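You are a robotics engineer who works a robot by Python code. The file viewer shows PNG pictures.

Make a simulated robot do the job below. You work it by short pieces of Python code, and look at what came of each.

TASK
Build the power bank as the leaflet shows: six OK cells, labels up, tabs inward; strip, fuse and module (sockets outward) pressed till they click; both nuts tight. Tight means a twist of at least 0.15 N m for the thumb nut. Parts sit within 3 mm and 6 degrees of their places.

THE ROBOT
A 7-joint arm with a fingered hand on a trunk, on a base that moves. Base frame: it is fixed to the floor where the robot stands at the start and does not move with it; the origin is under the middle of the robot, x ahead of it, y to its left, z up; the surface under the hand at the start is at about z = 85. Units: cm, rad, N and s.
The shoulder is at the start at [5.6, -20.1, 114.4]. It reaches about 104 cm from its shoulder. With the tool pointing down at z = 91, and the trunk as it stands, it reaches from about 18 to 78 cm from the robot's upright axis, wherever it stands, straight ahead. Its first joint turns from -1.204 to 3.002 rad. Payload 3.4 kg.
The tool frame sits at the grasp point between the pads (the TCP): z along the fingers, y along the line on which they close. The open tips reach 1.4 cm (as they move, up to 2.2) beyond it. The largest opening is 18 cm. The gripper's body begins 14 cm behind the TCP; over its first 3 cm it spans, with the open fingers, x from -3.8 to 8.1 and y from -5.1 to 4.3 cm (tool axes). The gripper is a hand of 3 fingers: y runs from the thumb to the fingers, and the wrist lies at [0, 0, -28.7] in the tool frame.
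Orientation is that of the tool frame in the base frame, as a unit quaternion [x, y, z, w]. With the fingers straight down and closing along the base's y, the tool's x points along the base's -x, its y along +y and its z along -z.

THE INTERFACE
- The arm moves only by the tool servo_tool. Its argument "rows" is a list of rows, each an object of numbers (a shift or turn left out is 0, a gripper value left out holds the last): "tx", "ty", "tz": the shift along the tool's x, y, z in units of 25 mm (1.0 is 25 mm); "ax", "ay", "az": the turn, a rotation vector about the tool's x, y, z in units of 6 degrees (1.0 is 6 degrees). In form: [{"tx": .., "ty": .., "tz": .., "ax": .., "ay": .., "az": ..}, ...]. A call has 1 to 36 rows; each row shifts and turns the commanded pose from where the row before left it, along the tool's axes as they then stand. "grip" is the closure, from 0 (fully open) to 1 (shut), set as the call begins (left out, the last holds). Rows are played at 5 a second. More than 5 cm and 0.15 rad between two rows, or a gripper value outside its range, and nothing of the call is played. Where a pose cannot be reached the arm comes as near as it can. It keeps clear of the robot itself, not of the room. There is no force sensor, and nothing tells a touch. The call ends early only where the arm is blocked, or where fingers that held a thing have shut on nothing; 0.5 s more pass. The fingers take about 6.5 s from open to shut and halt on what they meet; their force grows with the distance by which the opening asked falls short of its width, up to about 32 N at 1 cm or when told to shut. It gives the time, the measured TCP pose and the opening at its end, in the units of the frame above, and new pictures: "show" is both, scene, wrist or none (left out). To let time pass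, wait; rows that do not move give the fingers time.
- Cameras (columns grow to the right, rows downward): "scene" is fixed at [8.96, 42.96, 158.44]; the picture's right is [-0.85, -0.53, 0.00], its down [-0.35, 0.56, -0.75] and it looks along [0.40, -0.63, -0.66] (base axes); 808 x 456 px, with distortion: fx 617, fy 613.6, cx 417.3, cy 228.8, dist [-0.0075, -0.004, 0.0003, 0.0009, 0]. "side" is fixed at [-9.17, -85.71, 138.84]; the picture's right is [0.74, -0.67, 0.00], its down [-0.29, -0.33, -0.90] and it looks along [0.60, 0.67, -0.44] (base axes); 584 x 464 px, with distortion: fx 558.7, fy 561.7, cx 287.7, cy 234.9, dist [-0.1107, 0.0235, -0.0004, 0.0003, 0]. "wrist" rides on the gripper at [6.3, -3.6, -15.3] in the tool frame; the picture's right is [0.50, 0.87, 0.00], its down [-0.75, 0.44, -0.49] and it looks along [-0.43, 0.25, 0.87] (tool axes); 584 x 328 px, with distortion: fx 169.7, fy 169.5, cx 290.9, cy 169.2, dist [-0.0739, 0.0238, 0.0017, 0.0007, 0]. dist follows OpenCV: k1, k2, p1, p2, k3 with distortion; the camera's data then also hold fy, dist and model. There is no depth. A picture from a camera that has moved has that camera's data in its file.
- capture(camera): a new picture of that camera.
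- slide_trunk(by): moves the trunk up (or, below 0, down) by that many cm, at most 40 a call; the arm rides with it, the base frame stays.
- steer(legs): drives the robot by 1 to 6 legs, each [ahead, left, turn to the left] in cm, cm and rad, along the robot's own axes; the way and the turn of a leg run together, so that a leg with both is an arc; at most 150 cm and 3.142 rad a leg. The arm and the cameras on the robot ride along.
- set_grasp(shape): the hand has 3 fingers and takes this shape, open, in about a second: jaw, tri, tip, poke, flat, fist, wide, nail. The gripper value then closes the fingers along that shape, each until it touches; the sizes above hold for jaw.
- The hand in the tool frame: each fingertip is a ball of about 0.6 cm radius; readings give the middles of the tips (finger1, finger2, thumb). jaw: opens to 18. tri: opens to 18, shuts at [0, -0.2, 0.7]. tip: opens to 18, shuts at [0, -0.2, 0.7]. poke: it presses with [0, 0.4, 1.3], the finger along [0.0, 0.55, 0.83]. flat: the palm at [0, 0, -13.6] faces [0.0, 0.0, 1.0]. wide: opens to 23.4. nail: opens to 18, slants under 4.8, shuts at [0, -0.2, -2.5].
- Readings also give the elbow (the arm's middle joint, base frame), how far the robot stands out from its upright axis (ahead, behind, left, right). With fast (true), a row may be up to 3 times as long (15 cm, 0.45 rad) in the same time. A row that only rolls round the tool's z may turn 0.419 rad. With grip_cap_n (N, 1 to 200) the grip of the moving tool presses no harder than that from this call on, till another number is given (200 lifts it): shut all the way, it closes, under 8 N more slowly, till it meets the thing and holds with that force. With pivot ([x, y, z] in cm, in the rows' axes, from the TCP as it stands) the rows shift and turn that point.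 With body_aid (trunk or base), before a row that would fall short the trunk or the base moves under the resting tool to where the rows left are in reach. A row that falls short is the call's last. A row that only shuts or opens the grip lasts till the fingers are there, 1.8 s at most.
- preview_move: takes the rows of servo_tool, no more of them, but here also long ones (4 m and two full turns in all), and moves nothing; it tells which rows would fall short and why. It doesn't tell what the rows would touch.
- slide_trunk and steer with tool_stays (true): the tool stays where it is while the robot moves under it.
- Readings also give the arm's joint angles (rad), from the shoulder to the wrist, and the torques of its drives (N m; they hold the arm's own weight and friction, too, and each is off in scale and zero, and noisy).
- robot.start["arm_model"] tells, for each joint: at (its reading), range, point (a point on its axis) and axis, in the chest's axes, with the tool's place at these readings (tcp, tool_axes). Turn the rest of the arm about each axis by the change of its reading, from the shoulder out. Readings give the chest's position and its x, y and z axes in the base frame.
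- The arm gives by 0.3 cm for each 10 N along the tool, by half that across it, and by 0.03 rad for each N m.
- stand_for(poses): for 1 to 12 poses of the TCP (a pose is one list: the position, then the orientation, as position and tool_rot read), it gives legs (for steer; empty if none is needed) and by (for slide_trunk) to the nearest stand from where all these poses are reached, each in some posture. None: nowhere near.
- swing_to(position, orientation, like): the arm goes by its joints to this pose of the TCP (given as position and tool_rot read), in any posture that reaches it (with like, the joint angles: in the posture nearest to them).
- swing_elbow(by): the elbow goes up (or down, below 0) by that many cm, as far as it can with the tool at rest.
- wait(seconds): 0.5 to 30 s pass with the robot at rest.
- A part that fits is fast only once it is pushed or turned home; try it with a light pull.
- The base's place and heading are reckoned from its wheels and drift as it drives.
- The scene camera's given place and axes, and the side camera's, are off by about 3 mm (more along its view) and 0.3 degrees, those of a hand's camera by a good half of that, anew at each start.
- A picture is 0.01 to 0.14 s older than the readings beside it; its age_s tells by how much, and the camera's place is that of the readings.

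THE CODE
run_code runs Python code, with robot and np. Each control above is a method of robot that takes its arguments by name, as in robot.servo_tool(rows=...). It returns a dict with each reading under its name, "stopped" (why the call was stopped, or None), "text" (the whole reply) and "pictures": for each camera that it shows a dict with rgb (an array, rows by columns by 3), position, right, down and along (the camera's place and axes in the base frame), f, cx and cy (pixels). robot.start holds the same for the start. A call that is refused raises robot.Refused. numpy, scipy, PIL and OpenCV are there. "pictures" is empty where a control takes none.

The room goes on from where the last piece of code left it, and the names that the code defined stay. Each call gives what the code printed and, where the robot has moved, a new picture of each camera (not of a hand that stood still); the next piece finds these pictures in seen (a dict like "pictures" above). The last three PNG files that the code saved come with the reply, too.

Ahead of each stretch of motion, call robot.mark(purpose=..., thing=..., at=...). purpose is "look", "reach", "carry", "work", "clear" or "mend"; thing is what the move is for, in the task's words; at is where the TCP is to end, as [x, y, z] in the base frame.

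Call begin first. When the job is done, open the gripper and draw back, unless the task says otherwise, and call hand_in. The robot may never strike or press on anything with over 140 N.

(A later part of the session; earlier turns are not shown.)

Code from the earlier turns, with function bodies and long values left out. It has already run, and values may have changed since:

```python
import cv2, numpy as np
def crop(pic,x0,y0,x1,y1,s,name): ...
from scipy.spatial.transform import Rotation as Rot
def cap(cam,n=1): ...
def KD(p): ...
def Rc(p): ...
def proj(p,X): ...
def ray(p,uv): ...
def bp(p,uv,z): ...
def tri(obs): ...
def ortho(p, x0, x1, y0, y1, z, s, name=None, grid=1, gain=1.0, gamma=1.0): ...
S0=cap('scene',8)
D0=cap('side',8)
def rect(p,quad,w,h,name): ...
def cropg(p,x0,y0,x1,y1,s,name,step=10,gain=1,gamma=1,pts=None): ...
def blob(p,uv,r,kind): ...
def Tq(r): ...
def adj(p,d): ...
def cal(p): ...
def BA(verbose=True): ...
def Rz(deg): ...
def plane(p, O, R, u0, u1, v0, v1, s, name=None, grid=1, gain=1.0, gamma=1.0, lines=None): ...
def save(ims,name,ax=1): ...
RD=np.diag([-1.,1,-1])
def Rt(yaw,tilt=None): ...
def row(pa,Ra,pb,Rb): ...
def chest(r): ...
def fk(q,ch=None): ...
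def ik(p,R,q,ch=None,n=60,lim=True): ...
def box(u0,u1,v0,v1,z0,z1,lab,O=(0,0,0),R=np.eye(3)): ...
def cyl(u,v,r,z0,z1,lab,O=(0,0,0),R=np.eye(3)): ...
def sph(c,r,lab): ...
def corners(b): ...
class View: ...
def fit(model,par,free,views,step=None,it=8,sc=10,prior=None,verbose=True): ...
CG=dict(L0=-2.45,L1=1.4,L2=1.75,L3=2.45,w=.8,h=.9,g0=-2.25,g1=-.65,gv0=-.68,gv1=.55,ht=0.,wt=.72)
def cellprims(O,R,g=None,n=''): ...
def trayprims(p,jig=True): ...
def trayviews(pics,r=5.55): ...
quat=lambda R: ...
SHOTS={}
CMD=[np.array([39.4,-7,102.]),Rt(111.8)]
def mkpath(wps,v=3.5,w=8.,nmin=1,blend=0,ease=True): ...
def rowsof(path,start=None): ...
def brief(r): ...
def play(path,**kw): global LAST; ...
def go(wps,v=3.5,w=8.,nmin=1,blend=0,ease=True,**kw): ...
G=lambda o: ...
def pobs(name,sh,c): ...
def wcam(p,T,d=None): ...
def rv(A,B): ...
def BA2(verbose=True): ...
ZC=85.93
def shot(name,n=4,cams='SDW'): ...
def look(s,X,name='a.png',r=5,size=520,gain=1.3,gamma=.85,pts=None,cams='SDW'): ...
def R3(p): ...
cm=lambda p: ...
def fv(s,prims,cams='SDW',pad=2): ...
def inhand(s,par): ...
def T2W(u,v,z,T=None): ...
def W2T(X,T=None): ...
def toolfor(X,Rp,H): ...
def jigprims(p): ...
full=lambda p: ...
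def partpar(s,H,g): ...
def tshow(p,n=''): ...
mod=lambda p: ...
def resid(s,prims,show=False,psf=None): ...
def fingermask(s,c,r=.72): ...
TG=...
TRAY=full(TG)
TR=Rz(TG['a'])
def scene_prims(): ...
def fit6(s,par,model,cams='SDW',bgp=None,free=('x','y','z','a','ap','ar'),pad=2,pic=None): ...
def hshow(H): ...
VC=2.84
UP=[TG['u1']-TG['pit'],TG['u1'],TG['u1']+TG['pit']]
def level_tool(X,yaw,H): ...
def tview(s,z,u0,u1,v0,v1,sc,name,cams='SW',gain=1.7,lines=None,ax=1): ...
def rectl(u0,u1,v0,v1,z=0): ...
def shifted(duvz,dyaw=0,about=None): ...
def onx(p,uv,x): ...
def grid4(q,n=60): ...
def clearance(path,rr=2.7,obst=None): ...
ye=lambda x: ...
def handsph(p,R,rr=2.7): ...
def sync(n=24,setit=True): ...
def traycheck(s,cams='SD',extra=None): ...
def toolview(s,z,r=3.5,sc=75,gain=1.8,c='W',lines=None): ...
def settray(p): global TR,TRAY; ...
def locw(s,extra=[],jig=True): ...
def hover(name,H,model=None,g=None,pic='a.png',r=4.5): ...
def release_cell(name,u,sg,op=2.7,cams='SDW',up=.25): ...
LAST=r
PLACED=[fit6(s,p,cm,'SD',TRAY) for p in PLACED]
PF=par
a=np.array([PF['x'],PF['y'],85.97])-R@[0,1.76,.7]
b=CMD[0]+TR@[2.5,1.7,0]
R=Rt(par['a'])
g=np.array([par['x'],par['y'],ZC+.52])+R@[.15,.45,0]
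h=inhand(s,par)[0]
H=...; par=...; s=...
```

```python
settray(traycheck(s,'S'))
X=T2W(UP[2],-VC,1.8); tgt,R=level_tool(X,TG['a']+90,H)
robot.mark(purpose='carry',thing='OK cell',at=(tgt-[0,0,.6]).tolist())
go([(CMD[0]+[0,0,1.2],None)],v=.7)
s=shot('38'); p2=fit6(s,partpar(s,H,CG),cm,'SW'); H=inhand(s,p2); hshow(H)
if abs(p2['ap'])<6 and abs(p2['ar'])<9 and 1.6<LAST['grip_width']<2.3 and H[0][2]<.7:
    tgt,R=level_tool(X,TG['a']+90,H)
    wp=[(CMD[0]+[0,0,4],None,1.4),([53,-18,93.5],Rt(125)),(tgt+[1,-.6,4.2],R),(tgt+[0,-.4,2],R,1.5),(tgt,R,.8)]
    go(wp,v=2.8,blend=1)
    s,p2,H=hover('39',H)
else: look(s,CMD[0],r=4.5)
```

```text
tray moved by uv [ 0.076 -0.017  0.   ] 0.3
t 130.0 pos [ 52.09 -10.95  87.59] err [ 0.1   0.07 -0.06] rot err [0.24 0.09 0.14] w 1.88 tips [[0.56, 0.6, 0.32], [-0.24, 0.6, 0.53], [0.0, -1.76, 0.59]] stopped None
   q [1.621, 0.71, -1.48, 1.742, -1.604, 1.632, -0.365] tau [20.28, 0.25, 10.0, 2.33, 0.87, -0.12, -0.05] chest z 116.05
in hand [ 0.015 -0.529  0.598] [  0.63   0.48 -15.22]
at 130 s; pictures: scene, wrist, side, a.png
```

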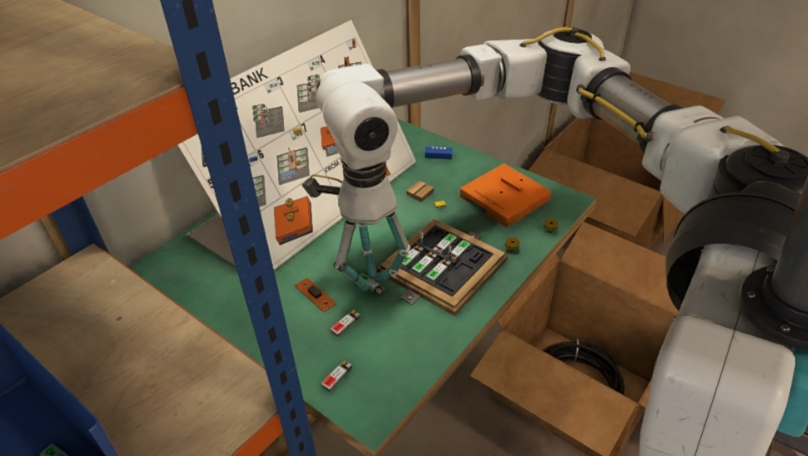

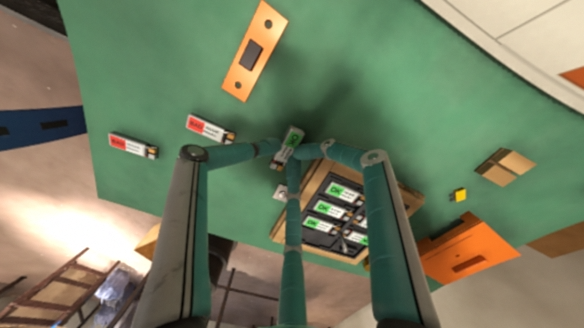

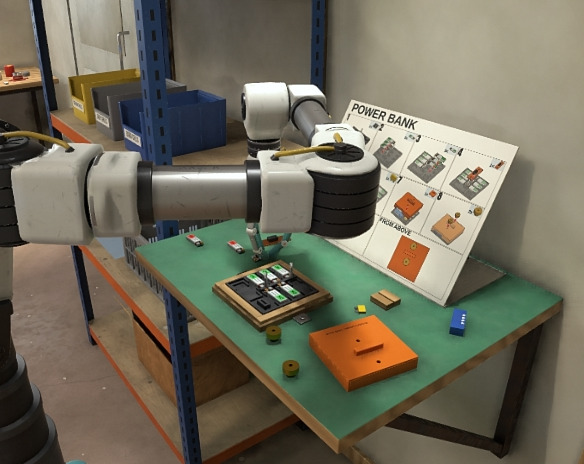

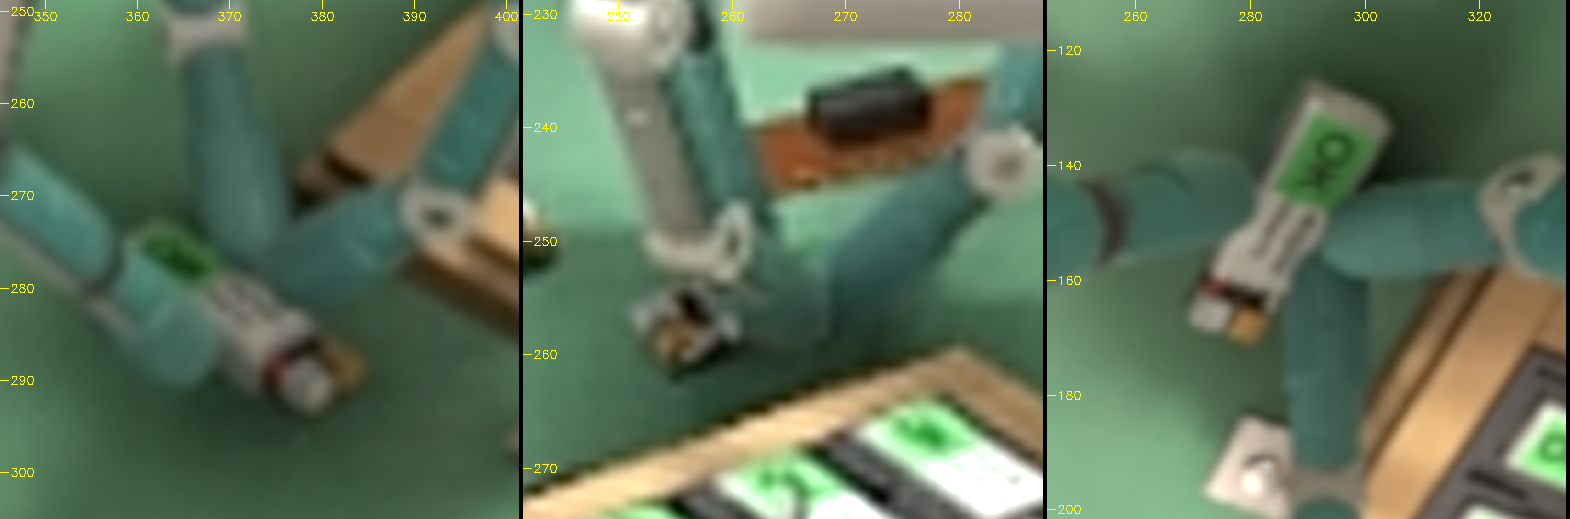

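```python
robot.mark(purpose='mend',thing='OK cell',at=g.tolist())
go([(g,None)],v=.5)
R=CMD[1]@Rot.from_rotvec([2.5,0,0],degrees=True).as_matrix(); g2=g-[0,0,.07]
play([(CMD[0].copy(),CMD[1].copy())]*4+mkpath([(g2,R)],nmin=2),grip=G(3.4))
s=shot('40'); par=partpar(s,H,CG); par.update(z=ZC,ap=0,ar=0); par=fit6(s,par,cm,'SW',free='xya'); tshow(par); hshow(inhand(s,par))
h=inhand(s,par)[0]
if abs(h[0]+.05)<.3 and abs(h[1]+.45)<.3:
    go([(g2,None)],grip=G(1.25),grip_cap_n=8)
    s=shot('41'); ty=np.array(LAST['fingertips'])[:,1]; par=partpar(s,(np.array([h[0],(ty[:2].mean()+ty[2])/2,.45]),RD),CG); p2=fit6(s,par,cm,'SW'); H=inhand(s,p2); hshow(H); tshow(p2)
save([look(s,g-[0,0,.6],None,r=4.5,cams='SW'),toolview(s,.5,5,52)],'b.png');
```

```text
t 131.1 pos [ 52.17 -10.96  86.73] err [0.18 0.06 0.28] rot err [ 0.23 -0.02  0.14] w 1.91 tips [[0.56, 0.6, 0.32], [-0.24, 0.6, 0.53], [0.0, -1.76, 0.59]] stopped None
   q [1.609, 0.71, -1.485, 1.742, -1.616, 1.62, -0.367] tau [17.87, 0.11, 7.87, 1.49, 0.24, -0.28, -0.12] chest z 116.07
t 133.7 pos [ 52.06 -10.89  86.54] err [0.07 0.13 0.16] rot err [-0.08 -0.    0.25] w 3.46 tips [[1.99, 1.19, 0.68], [-2.0, 1.22, 0.65], [0.0, -2.25, 0.73]] stopped None
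   q [1.593, 0.737, -1.473, 1.756, -1.613, 1.588, -0.38] tau [17.93, 0.63, 8.45, 1.94, 0.66, -0.62, -0.16] chest z 116.06
 tray uvz [ 6.112 11.327 -0.798] yaw 175.12 pitch 0.00 roll 0.00
in hand [-0.092 -0.566  0.689] [0.19 0.04 2.35]
t 135.0 pos [ 52.09 -10.98  86.39] err [0.1  0.04 0.01] rot err [ 0.02 -0.13  0.13] w 2.08 tips [[0.8, 0.76, 0.47], [-0.86, 0.74, 0.43], [-0.1, -1.76, 0.78]] stopped None
   q [1.592, 0.738, -1.473, 1.758, -1.613, 1.585, -0.38] tau [19.68, 1.11, 9.58, 2.25, 0.77, -0.25, -0.11] chest z 116.05
in hand [-0.043 -0.559  0.389] [-0.36  1.01  2.53]
 tray uvz [ 6.089 11.217 -0.705] yaw 174.44 pitch 0.89 roll 0.00
at 135 s; pictures: scene, wrist, side, b.png
```

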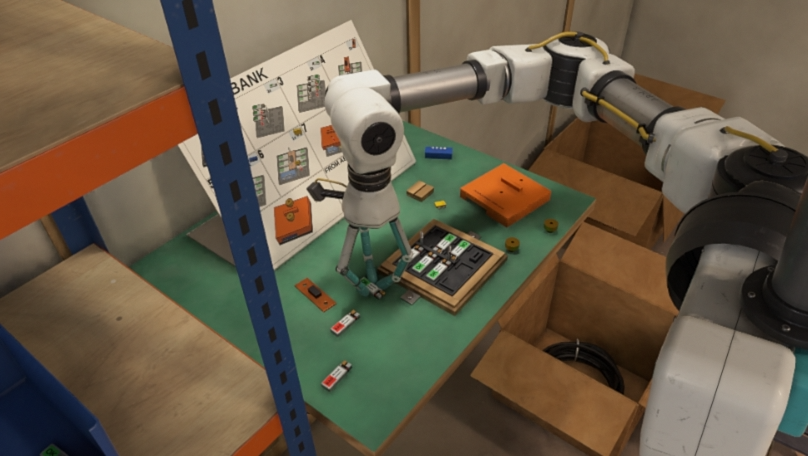

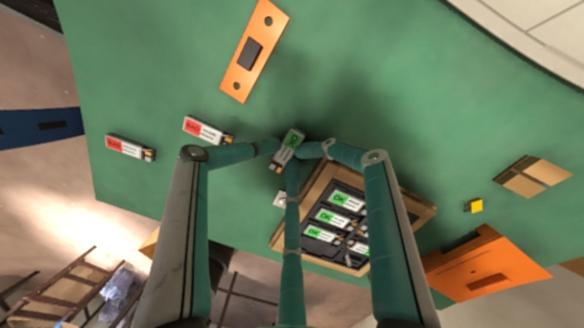

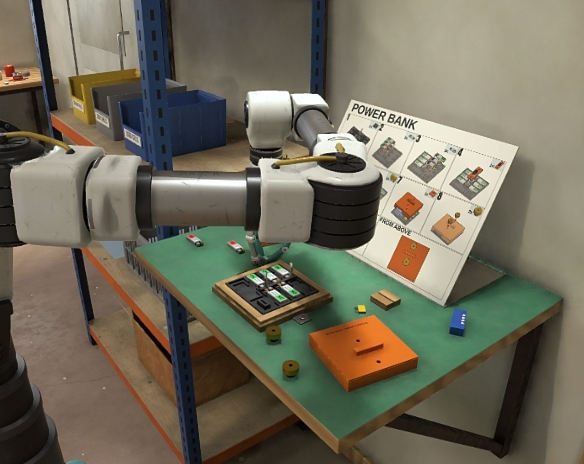

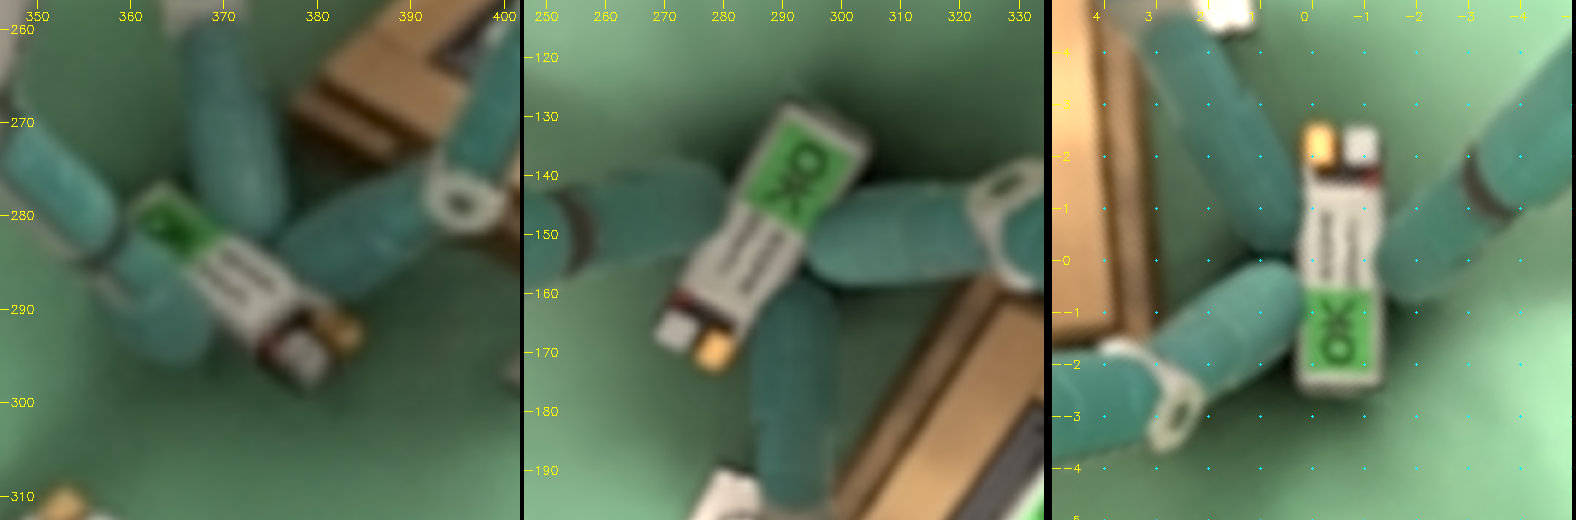

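```python
PLACED=[fit6(SHOTS['38'],p,cm,'SD',TRAY) for p in PLACED]
for p in PLACED: tshow(p)
settray(traycheck(SHOTS['38'],'SD'))
X=T2W(UP[2],-VC,1.8); tgt,R=level_tool(X,TG['a']+90,H)
robot.mark(purpose='carry',thing='OK cell',at=(tgt-[0,0,.6]).tolist())
go([(CMD[0]+[0,0,1.2],None)],v=.7)
s=shot('42'); p2=fit6(s,partpar(s,H,CG),cm,'SW'); H=inhand(s,p2); hshow(H)
if abs(p2['ap'])<6 and abs(p2['ar'])<10 and 1.6<LAST['grip_width']<2.3 and H[0][2]<.7:
    tgt,R=level_tool(X,TG['a']+90,H)
    wp=[(CMD[0]+[0,0,4],None,1.4),([53,-18,93.5],Rt(125)),(tgt+[1,-.6,4.2],R),(tgt+[0,-.4,2],R,1.5),(tgt,R,.8)]
    go(wp,v=2.8,blend=1)
    s,p2,H=hover('43',H)
else: look(s,CMD[0],r=4.5)
```

```text
tray uvz [1.719 2.816 0.805] yaw -90.24 pitch -0.42 roll 4.50
 tray uvz [4.481 2.811 0.819] yaw -90.50 pitch -0.08 roll 5.83
 tray uvz [-1.074  2.803  0.797] yaw -90.90 pitch -1.33 roll 4.53
 tray uvz [ 1.696 -2.833  0.833] yaw 89.75 pitch -0.01 roll -4.50
 tray uvz [-1.149 -2.897  0.845] yaw 90.72 pitch -0.38 roll -2.88
tray moved by uv [0.012 0.008 0.   ] 0.02
t 136.3 pos [ 52.15 -11.06  87.51] err [ 0.16 -0.04 -0.07] rot err [ 0.02 -0.13  0.13] w 2.06 tips [[0.55, 0.67, 0.55], [-0.71, 0.75, 0.44], [-0.1, -1.76, 0.78]] stopped None
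   q [1.606, 0.74, -1.463, 1.759, -1.599, 1.602, -0.379] tau [20.29, 1.49, 9.95, 2.03, 0.83, -0.14, -0.14] chest z 116.05
in hand [-0.07  -0.529  0.413] [0.08 2.3  3.48]
t 140.7 pos [ 48.64 -24.25  88.97] err [-0.14  0.06  0.03] rot err [-0.14  0.49  0.1 ] w 2.06 tips [[0.55, 0.67, 0.55], [-0.56, 0.67, 0.55], [-0.1, -1.76, 0.78]] stopped None
   q [1.639, 1.052, -1.47, 1.873, -1.569, 1.649, 0.904] tau [15.93, 1.04, 9.51, 1.61, 0.67, -0.29, -0.08] chest z 116.04
pred tray uvz [ 4.489 -2.825  1.81 ] yaw 90.14 pitch 2.39 roll 3.92
 tray uvz [ 4.459 -2.894  1.819] yaw 89.04 pitch 0.78 roll -6.81
in hand [-0.    -0.498  0.404] [-1.    0.67 -7.25]
S tray uvz [ 4.522 -2.897  1.819] yaw 91.51 pitch 0.78 roll -6.81
W tray uvz [ 4.459 -2.896  1.819] yaw 89.10 pitch 0.78 roll -6.81
tray seen from wrist is off by uvz [ 0.006 -0.013 -0.046]
TT-CMD [-0.01  0.02  0.01]
at 141 s; pictures: scene, wrist, side, a.png
```

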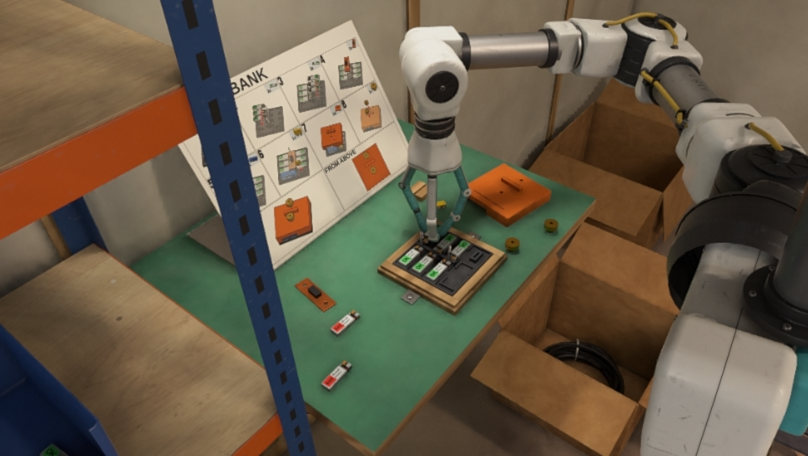

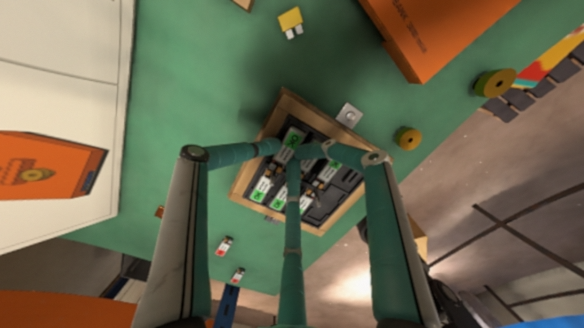

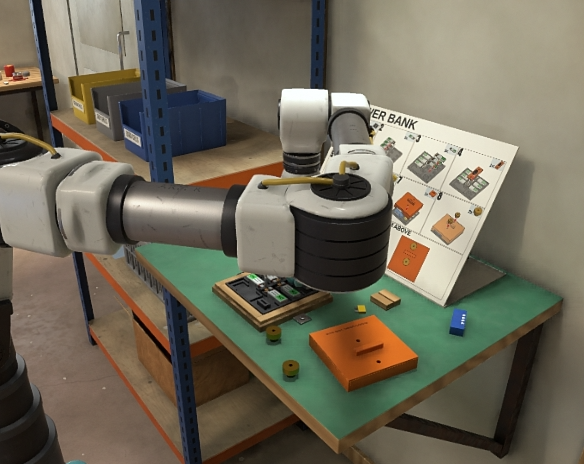

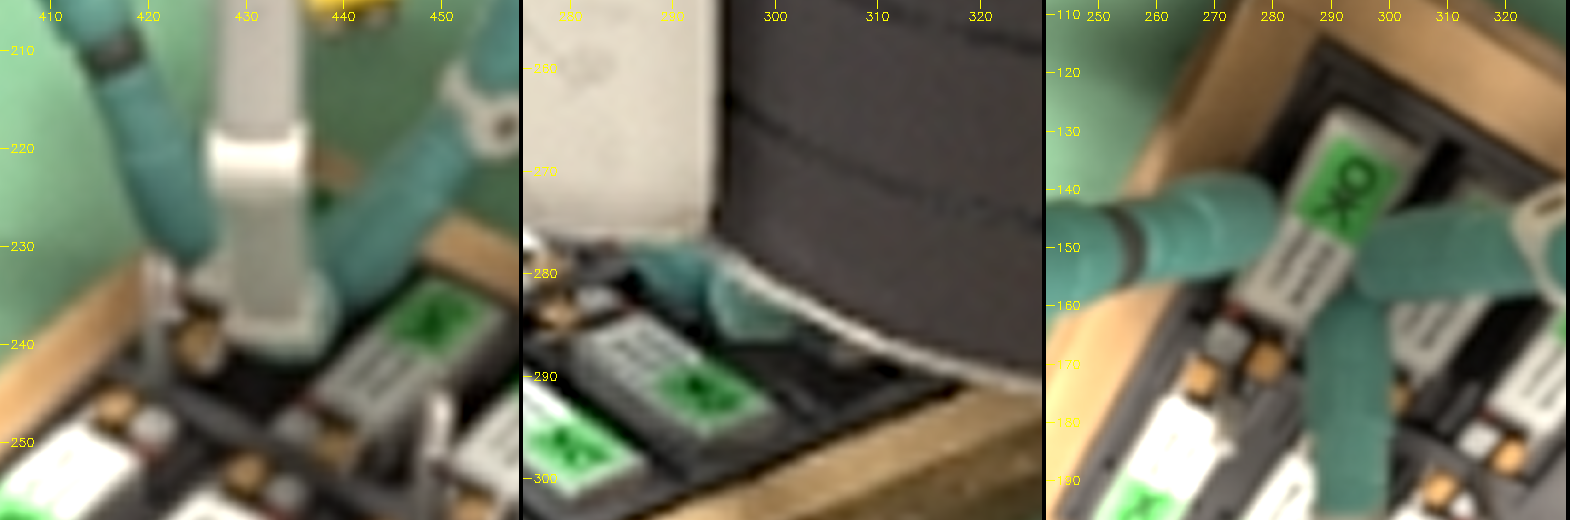

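```python
a=shifted([.01,.05,-.1],.8,H[0]); b=(np.r_[a[0][:2],88.4],a[1])
go([a,b],v=.22)
s=shot('44'); par=partpar(s,H,CG); tshow(par,'pred'); p2=fit6(s,par,cm,'W',scene_prims(),'xya'); tshow(p2)
e=W2T([p2['x'],p2['y'],p2['z']])
if abs(e[0]-UP[2]+.03)<.1 and abs(e[1]+VC)<.1: s,p3=release_cell('45',UP[2],-1,2.7,cams='SW',up=.2)
else: look(s,X,r=4.5,gain=1.6)
```

```text
t 141.8 pos [ 48.85 -24.29  88.44] err [ 0.06 -0.02  0.04] rot err [ 0.17  0.16 -0.21] w 2.06 tips [[0.55, 0.67, 0.55], [-0.56, 0.67, 0.55], [-0.1, -1.76, 0.78]] stopped None
   q [1.63, 1.052, -1.471, 1.873, -1.576, 1.637, 0.897] tau [15.8, 0.71, 9.37, 2.38, 0.93, -0.59, -0.08] chest z 116.05
pred tray uvz [ 4.521 -2.844  1.291] yaw 89.52 pitch 0.43 roll -6.93
 tray uvz [ 4.508 -2.898  1.291] yaw 89.57 pitch 0.43 roll -6.93
t 143.6 pos [ 48.9  -24.26  88.65] err [0.11 0.01 0.05] rot err [ 0.17  0.16 -0.21] w 2.45 tips [[0.9, 0.89, 0.45], [-0.88, 0.95, 0.47], [-0.02, -1.87, 0.65]] stopped None
   q [1.63, 1.054, -1.47, 1.876, -1.574, 1.639, 0.897] tau [16.58, 1.3, 9.47, 1.84, 0.86, -0.1, -0.1] chest z 116.04
 tray uvz [ 4.392 -2.762  1.071] yaw 90.90 pitch 3.09 roll -5.77
at 144 s; pictures: scene, wrist, side, a.png
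```

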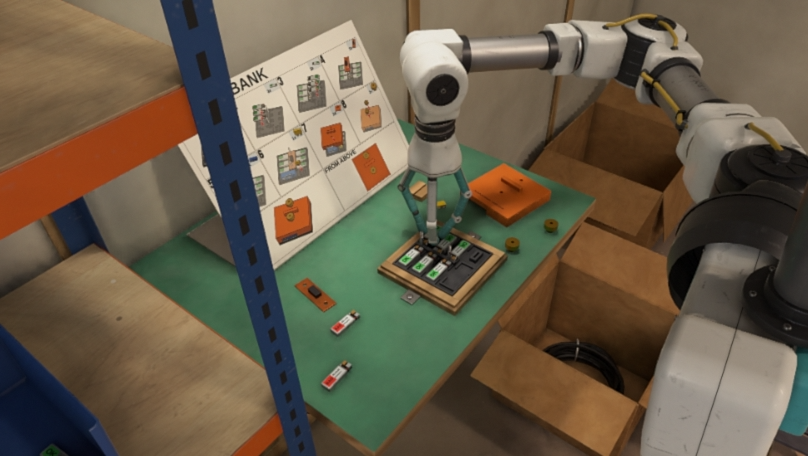

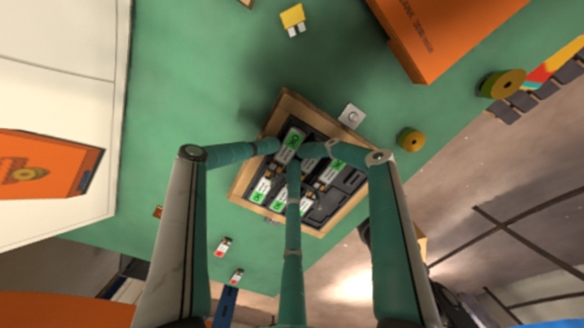

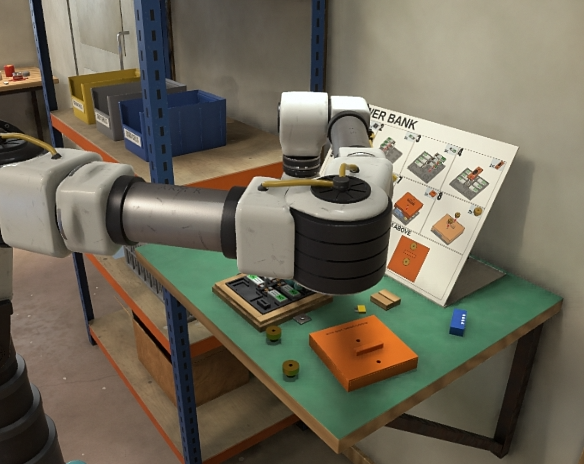

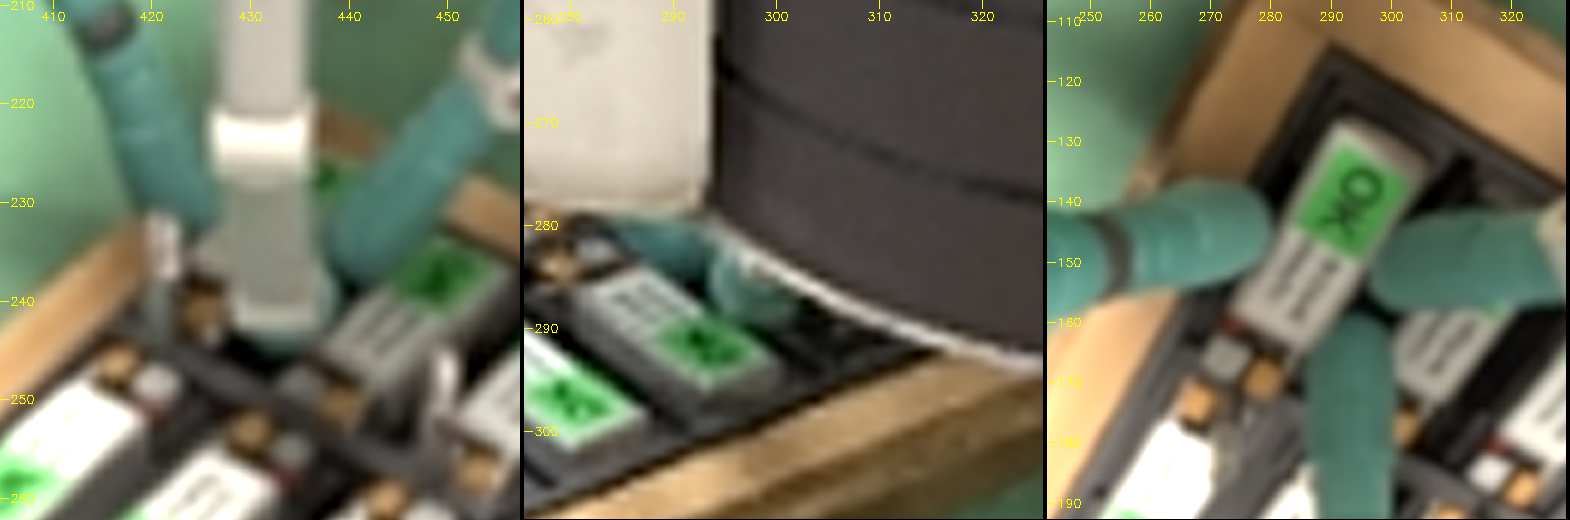

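```python
PLACED.append(p3)
robot.mark(purpose='clear',thing='OK cell',at=[51,-20,93.5])
go([(CMD[0]+[0,-.15,4.3],None,1.3),([51.5,-19,93.5],Rt(100))],v=2.5,blend=1)
r=robot.swing_elbow(by=14); LAST=r; sync(setit=False); brief(r); print(r['elbow'])
s=shot('46')
PLACED=[fit6(s,p,cm,'SDW',TRAY) for p in PLACED]
for p in PLACED: tshow(p)
look(s,T2W(3,-1,.8),r=5.5,gain=1.5);
```

```text
t 145.9 pos [ 51.49 -18.89  93.48] err [-0.01  0.11 -0.02] rot err [ 0.22  0.26 -0.18] w 2.36 tips [[0.9, 0.89, 0.45], [-0.93, 0.94, 0.57], [-0.02, -1.87, 0.65]] stopped None
   q [1.712, 0.888, -1.452, 1.772, -1.517, 1.716, 0.716] tau [18.44, 0.21, 9.71, 1.37, 0.67, -0.23, -0.1] chest z 116.06
sync [ 51.589 -18.981  93.506] vs CMD [0.089 0.019 0.006] [-0.035 -0.013 -0.015] rms 0.026 tips [ 0.88  0.89  0.41 -0.92  0.89  0.5  -0.01 -1.9   0.71]
t 147.8 pos [ 51.67 -19.02  93.37] err [ 0.17 -0.02 -0.13] rot err [ 0.05  0.41 -0.1 ] w 2.59 tips [[0.96, 0.82, 0.44], [-0.88, 0.87, 0.53], [-0.02, -1.87, 0.65]] stopped None
   q [2.313, 0.78, -2.278, 1.785, -1.175, 1.281, 0.614] tau [18.34, -4.35, 8.1, -1.74, 0.79, -0.2, -0.12] chest z 116.03
[29.56, -45.31, 131.44]
 tray uvz [1.73  2.808 0.79 ] yaw -90.95 pitch -0.92 roll 2.46
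 tray uvz [4.548 2.795 0.794] yaw -89.98 pitch 0.11 roll 1.57
 tray uvz [-1.076  2.805  0.794] yaw -90.61 pitch -1.10 roll 3.44
 tray uvz [ 1.71  -2.878  0.817] yaw 90.47 pitch -0.68 roll -3.37
 tray uvz [-1.157 -2.932  0.836] yaw 91.72 pitch -1.38 roll -3.01
 tray uvz [ 4.546 -2.761  0.906] yaw 87.59 pitch 3.26 roll -12.14
at 148 s; pictures: scene, wrist, side, a.png
```

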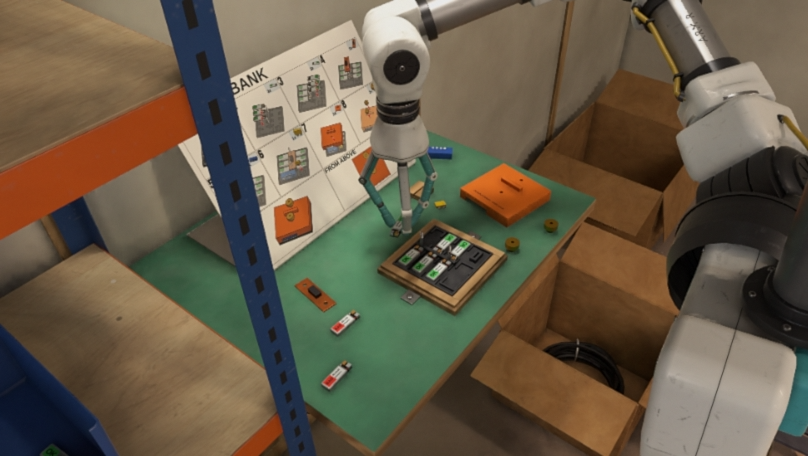

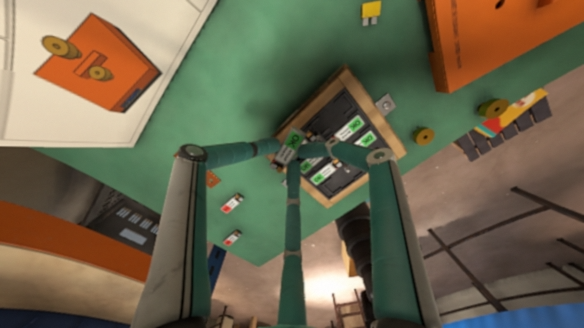

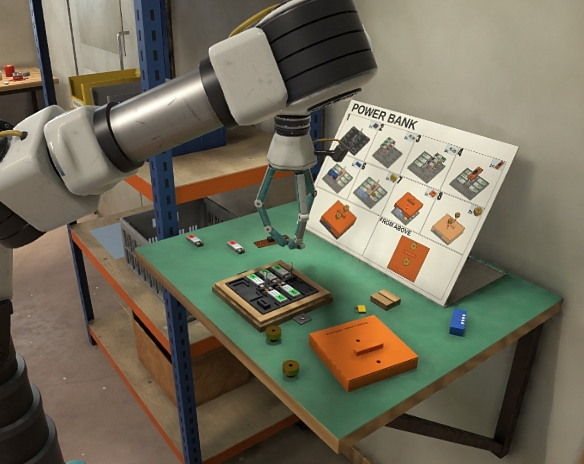

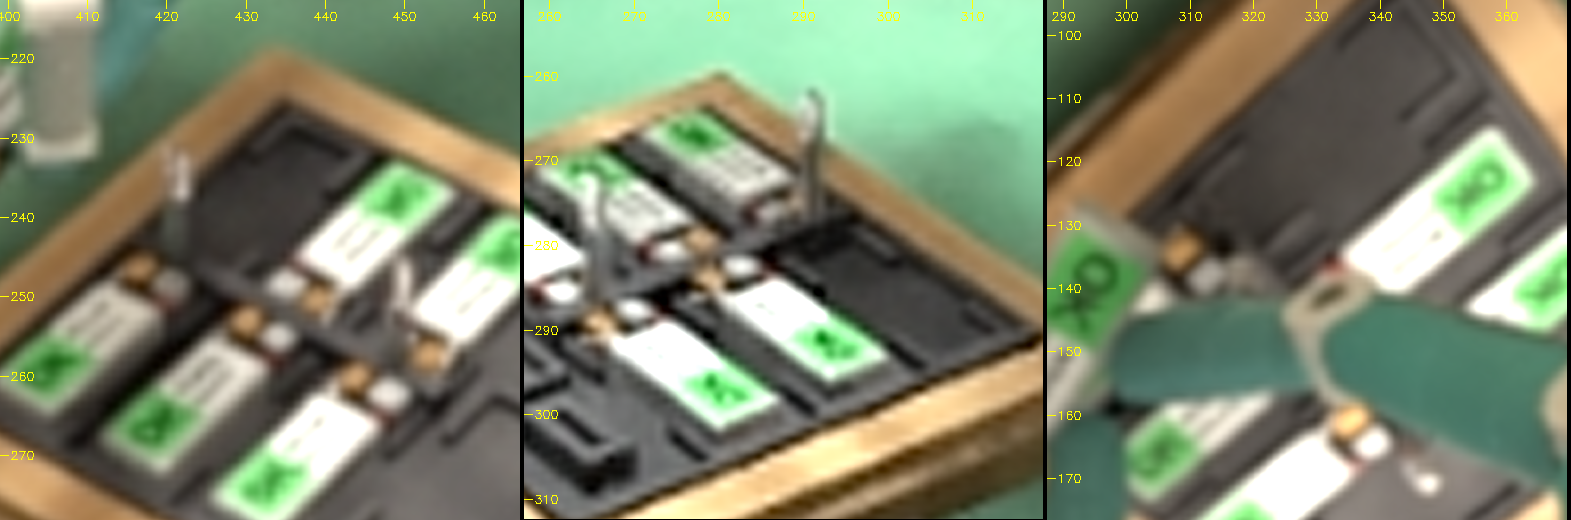

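```python
PLACED.pop(); sync()
par=partpar(s,(np.array([0,-.45,.6]),RD),CG); p2=fit6(s,par,cm,'SDW',scene_prims(),pic='b.png'); p2=fit6(s,p2,cm,'SDW',scene_prims()); H=inhand(s,p2); hshow(H)
look(s,CMD[0]-[0,0,.7],r=4,gain=1.5);
```

```text
sync [ 51.589 -18.981  93.506] vs CMD [0.089 0.019 0.006] [-0.035 -0.013 -0.015] rms 0.026 tips [ 0.88  0.89  0.41 -0.92  0.89  0.5  -0.01 -1.9   0.71]
in hand [ 0.018 -0.478  0.324] [-0.01  2.75  2.73]
at 148 s; pictures: scene, wrist, side, b.png, a.png
```

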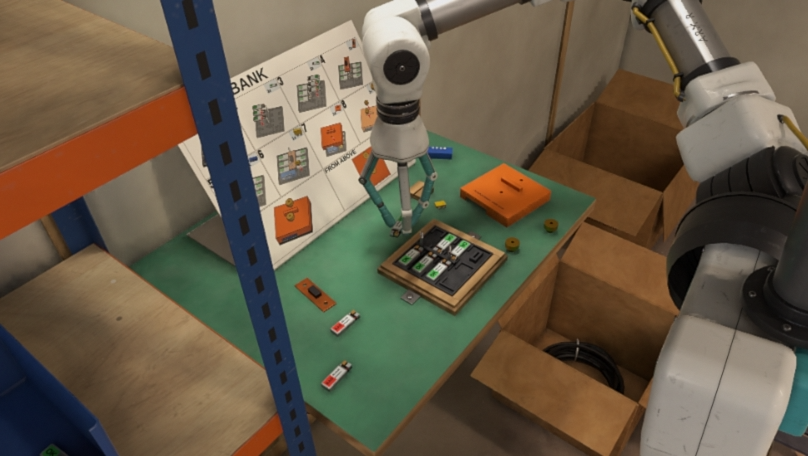

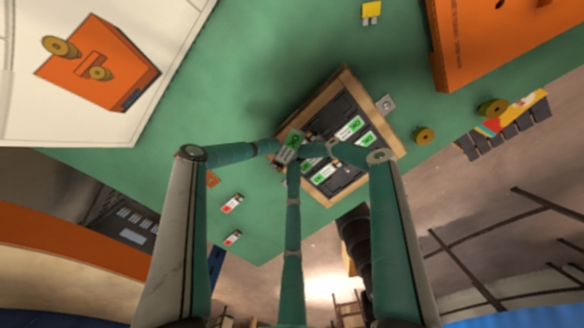

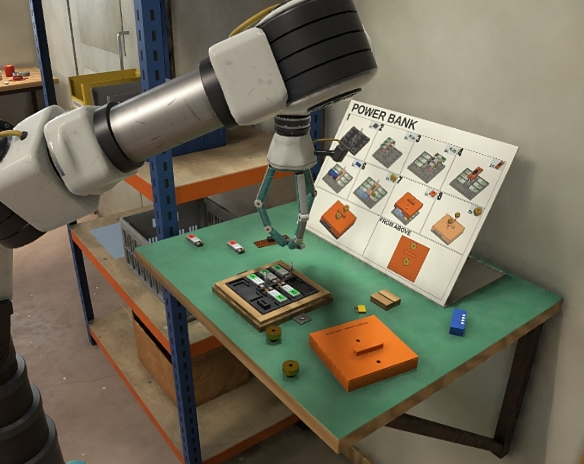

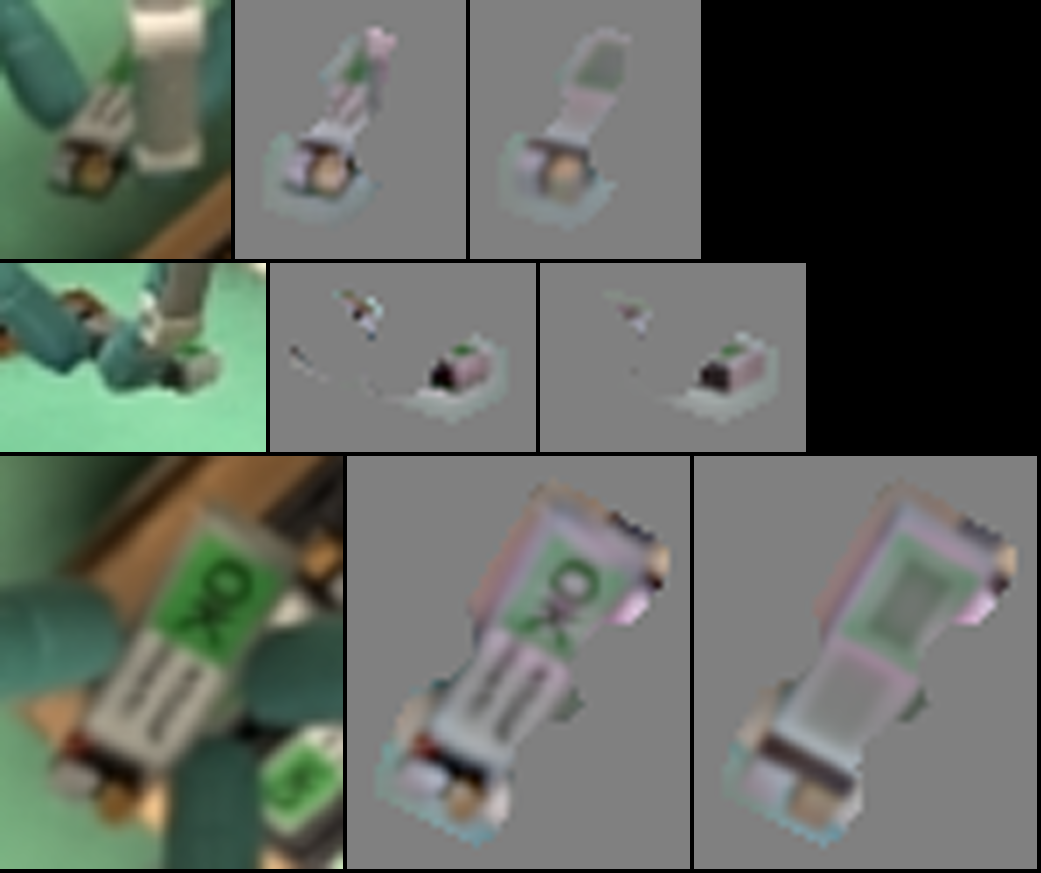

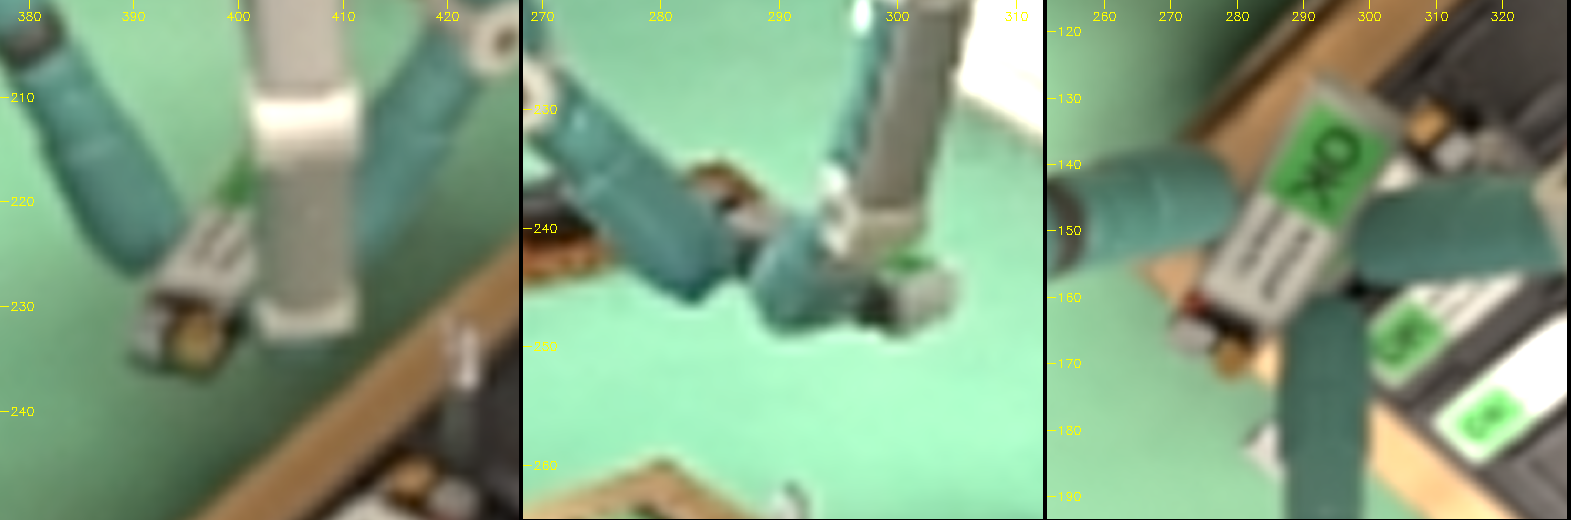

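```python
settray(traycheck(s,'SD'))
X=T2W(UP[2],-VC,1.5); tgt,R=level_tool(X,TG['a']+90,H)
robot.mark(purpose='mend',thing='OK cell',at=(tgt-[0,0,.2]).tolist())
go([(tgt+[.3,-.5,4.3],R),(tgt+[0,-.25,1.6],R,1),(tgt,R,.5)],v=1.5,blend=.8)
s=shot('47'); par=partpar(s,H,CG); tshow(par,'pred'); p2=fit6(s,par,cm,'SDW',scene_prims()); tshow(p2); print(s['M']-CMD[0])
e=W2T([p2['x'],p2['y'],p2['z']])
if abs(e[0]-UP[2])<.12 and abs(e[1]+VC)<.12:
    go([shifted([.6*(UP[2]-e[0]),.6*(-VC-e[1]),88.35-CMD[0][2]])],nmin=2)
    s,p3=release_cell('48',UP[2],-1,3.2,cams='SDW',up=.25)
else: look(s,X,r=4.5,gain=1.6)
```

```text
tray moved by uv [-0.004  0.     0.   ] -0.02
t 151.1 pos [ 48.81 -24.28  88.54] err [-0.02 -0.05 -0.01] rot err [-0.01 -0.32 -0.06] w 2.44 tips [[1.0, 0.89, 0.65], [-0.88, 0.87, 0.53], [-0.02, -1.87, 0.65]] stopped None
   q [2.161, 0.99, -2.154, 1.881, -1.377, 1.337, 0.88] tau [16.39, -4.53, 8.88, -0.19, 0.7, -0.2, -0.11] chest z 116.04
pred tray uvz [ 4.531 -2.858  1.483] yaw 90.01 pitch 2.62 roll 2.61
 tray uvz [ 4.537 -2.879  1.45 ] yaw 90.35 pitch -1.35 roll 1.16
[ 0.07458954 -0.06853128 -0.05850528]
t 151.7 pos [ 48.86 -24.37  88.42] err [ 0.05 -0.16  0.07] rot err [-0.01 -0.32 -0.06] w 2.38 tips [[0.91, 0.99, 0.45], [-0.88, 0.87, 0.53], [-0.02, -1.87, 0.65]] stopped None
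   q [2.159, 0.991, -2.154, 1.885, -1.379, 1.335, 0.881] tau [15.58, -4.31, 8.7, -0.09, 0.6, -0.08, -0.15] chest z 116.04
t 154.0 pos [ 48.87 -24.24  88.57] err [ 0.06 -0.03 -0.03] rot err [-0.01 -0.32 -0.06] w 3.19 tips [[1.68, 1.14, 0.7], [-1.61, 1.1, 0.69], [0.03, -2.16, 0.68]] stopped None
   q [2.161, 0.991, -2.154, 1.883, -1.377, 1.337, 0.881] tau [16.31, -4.82, 8.85, -0.24, 0.74, -0.19, -0.1] chest z 116.04
 tray uvz [ 4.393 -2.885  0.881] yaw 89.37 pitch 0.43 roll -1.79
at 154 s; pictures: scene, wrist, side, a.png
```

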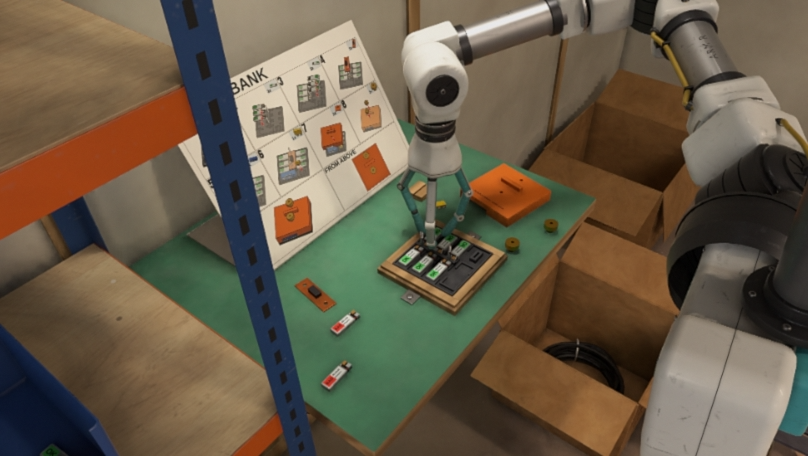

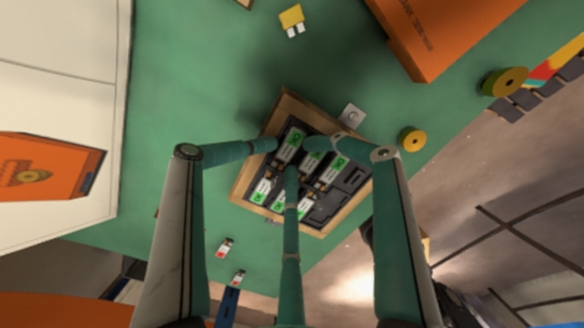

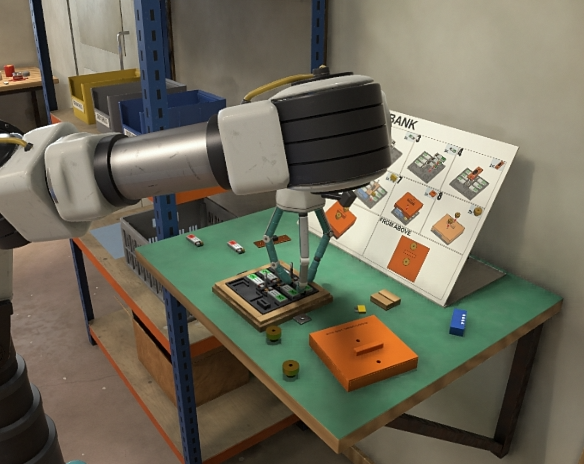

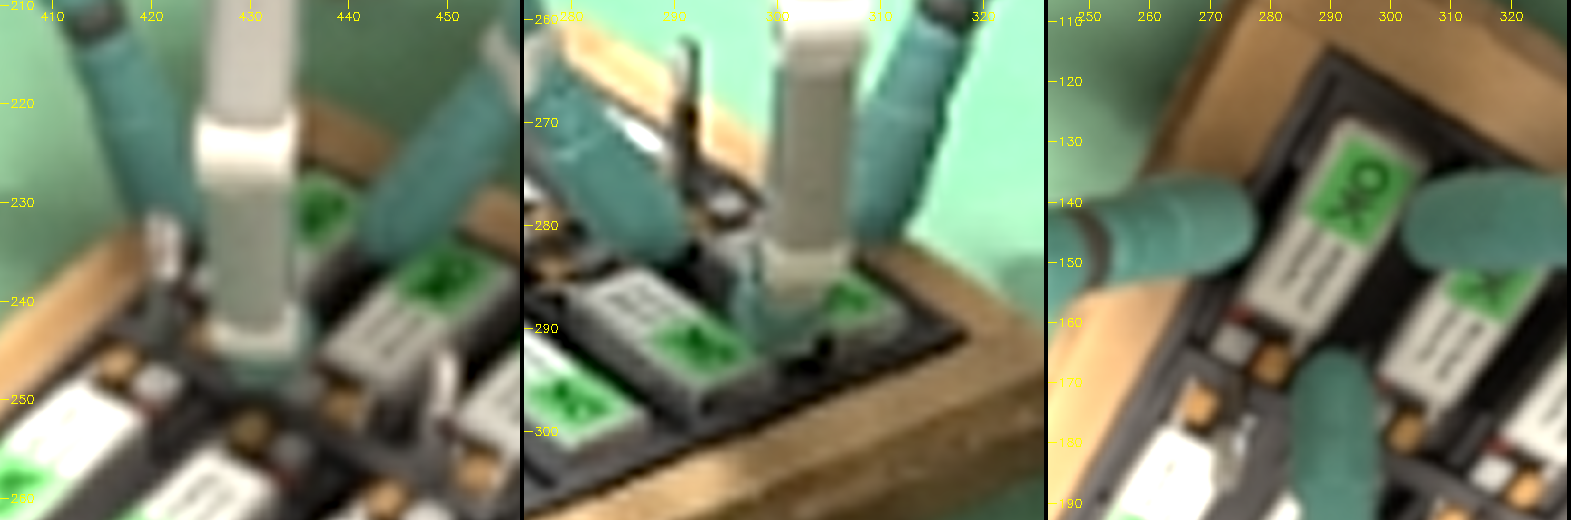

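```python
PLACED.append(p3)
SG=dict(x=58.9,y=-4.8,z=85.3,a=-13.,L=3.95,w=1.25,t=.16,h1=2.8,h0=-2.8,hr=.3,ku=0.,kl=1.1,kw=.5,kh=.8)
def stripprims(O,R,g):
    B=lambda *a: box(*a,O=O,R=R)
    return [B(-g['L'],g['L'],-g['w'],g['w'],-g['t'],0,'st'),B(g['ku']-g['kl'],g['ku']+g['kl'],-g['kw'],g['kw'],0,g['kh'],'kn'),
      cyl(g['h1'],0,g['hr'],0,.003,('h1',)*3,O,R),cyl(g['h0'],0,g['hr'],0,.003,('h0',)*3,O,R)]
sm=lambda p: stripprims([p['x'],p['y'],p['z']],R3(p),p)
pics=[S0,D0]+[SHOTS[k]['W'] for k in ('3','14','29','30','32','42')]
vs=[View(p,sm(SG),pad=4) for p in pics]
SG=fit(sm,SG,'xyza',vs,it=8); SG=fit(sm,SG,['x','y','z','a','L','w','t','h1','h0','hr','ku','kl','kw','kh'],vs,it=8)
save([plane(cal(p),[SG['x'],SG['y'],SG['z']],Rz(SG['a']),-5,5,-2,2,50,None,1,1.2) for p in pics],'a.png')
save([look(SHOTS[k],[SG['x'],SG['y'],SG['z']],None,r=8,cams='W',size=800) for k in ('14','3')],'b.png');
```

```text
{'x': 59.224, 'y': -4.878, 'z': 85.241, 'a': -14.29} rms 7.4
{'x': 59.211, 'y': -4.871, 'z': 85.27, 'a': -14.152, 'L': 3.888, 'w': 1.288, 't': 0.296, 'h1': 2.797, 'h0': -2.813, 'hr': 0.308, 'ku': 0.014, 'kl': 1.059, 'kw': 0.554, 'kh': 0.847} rms 6.1
at 154 s; pictures: a.png, b.png
```

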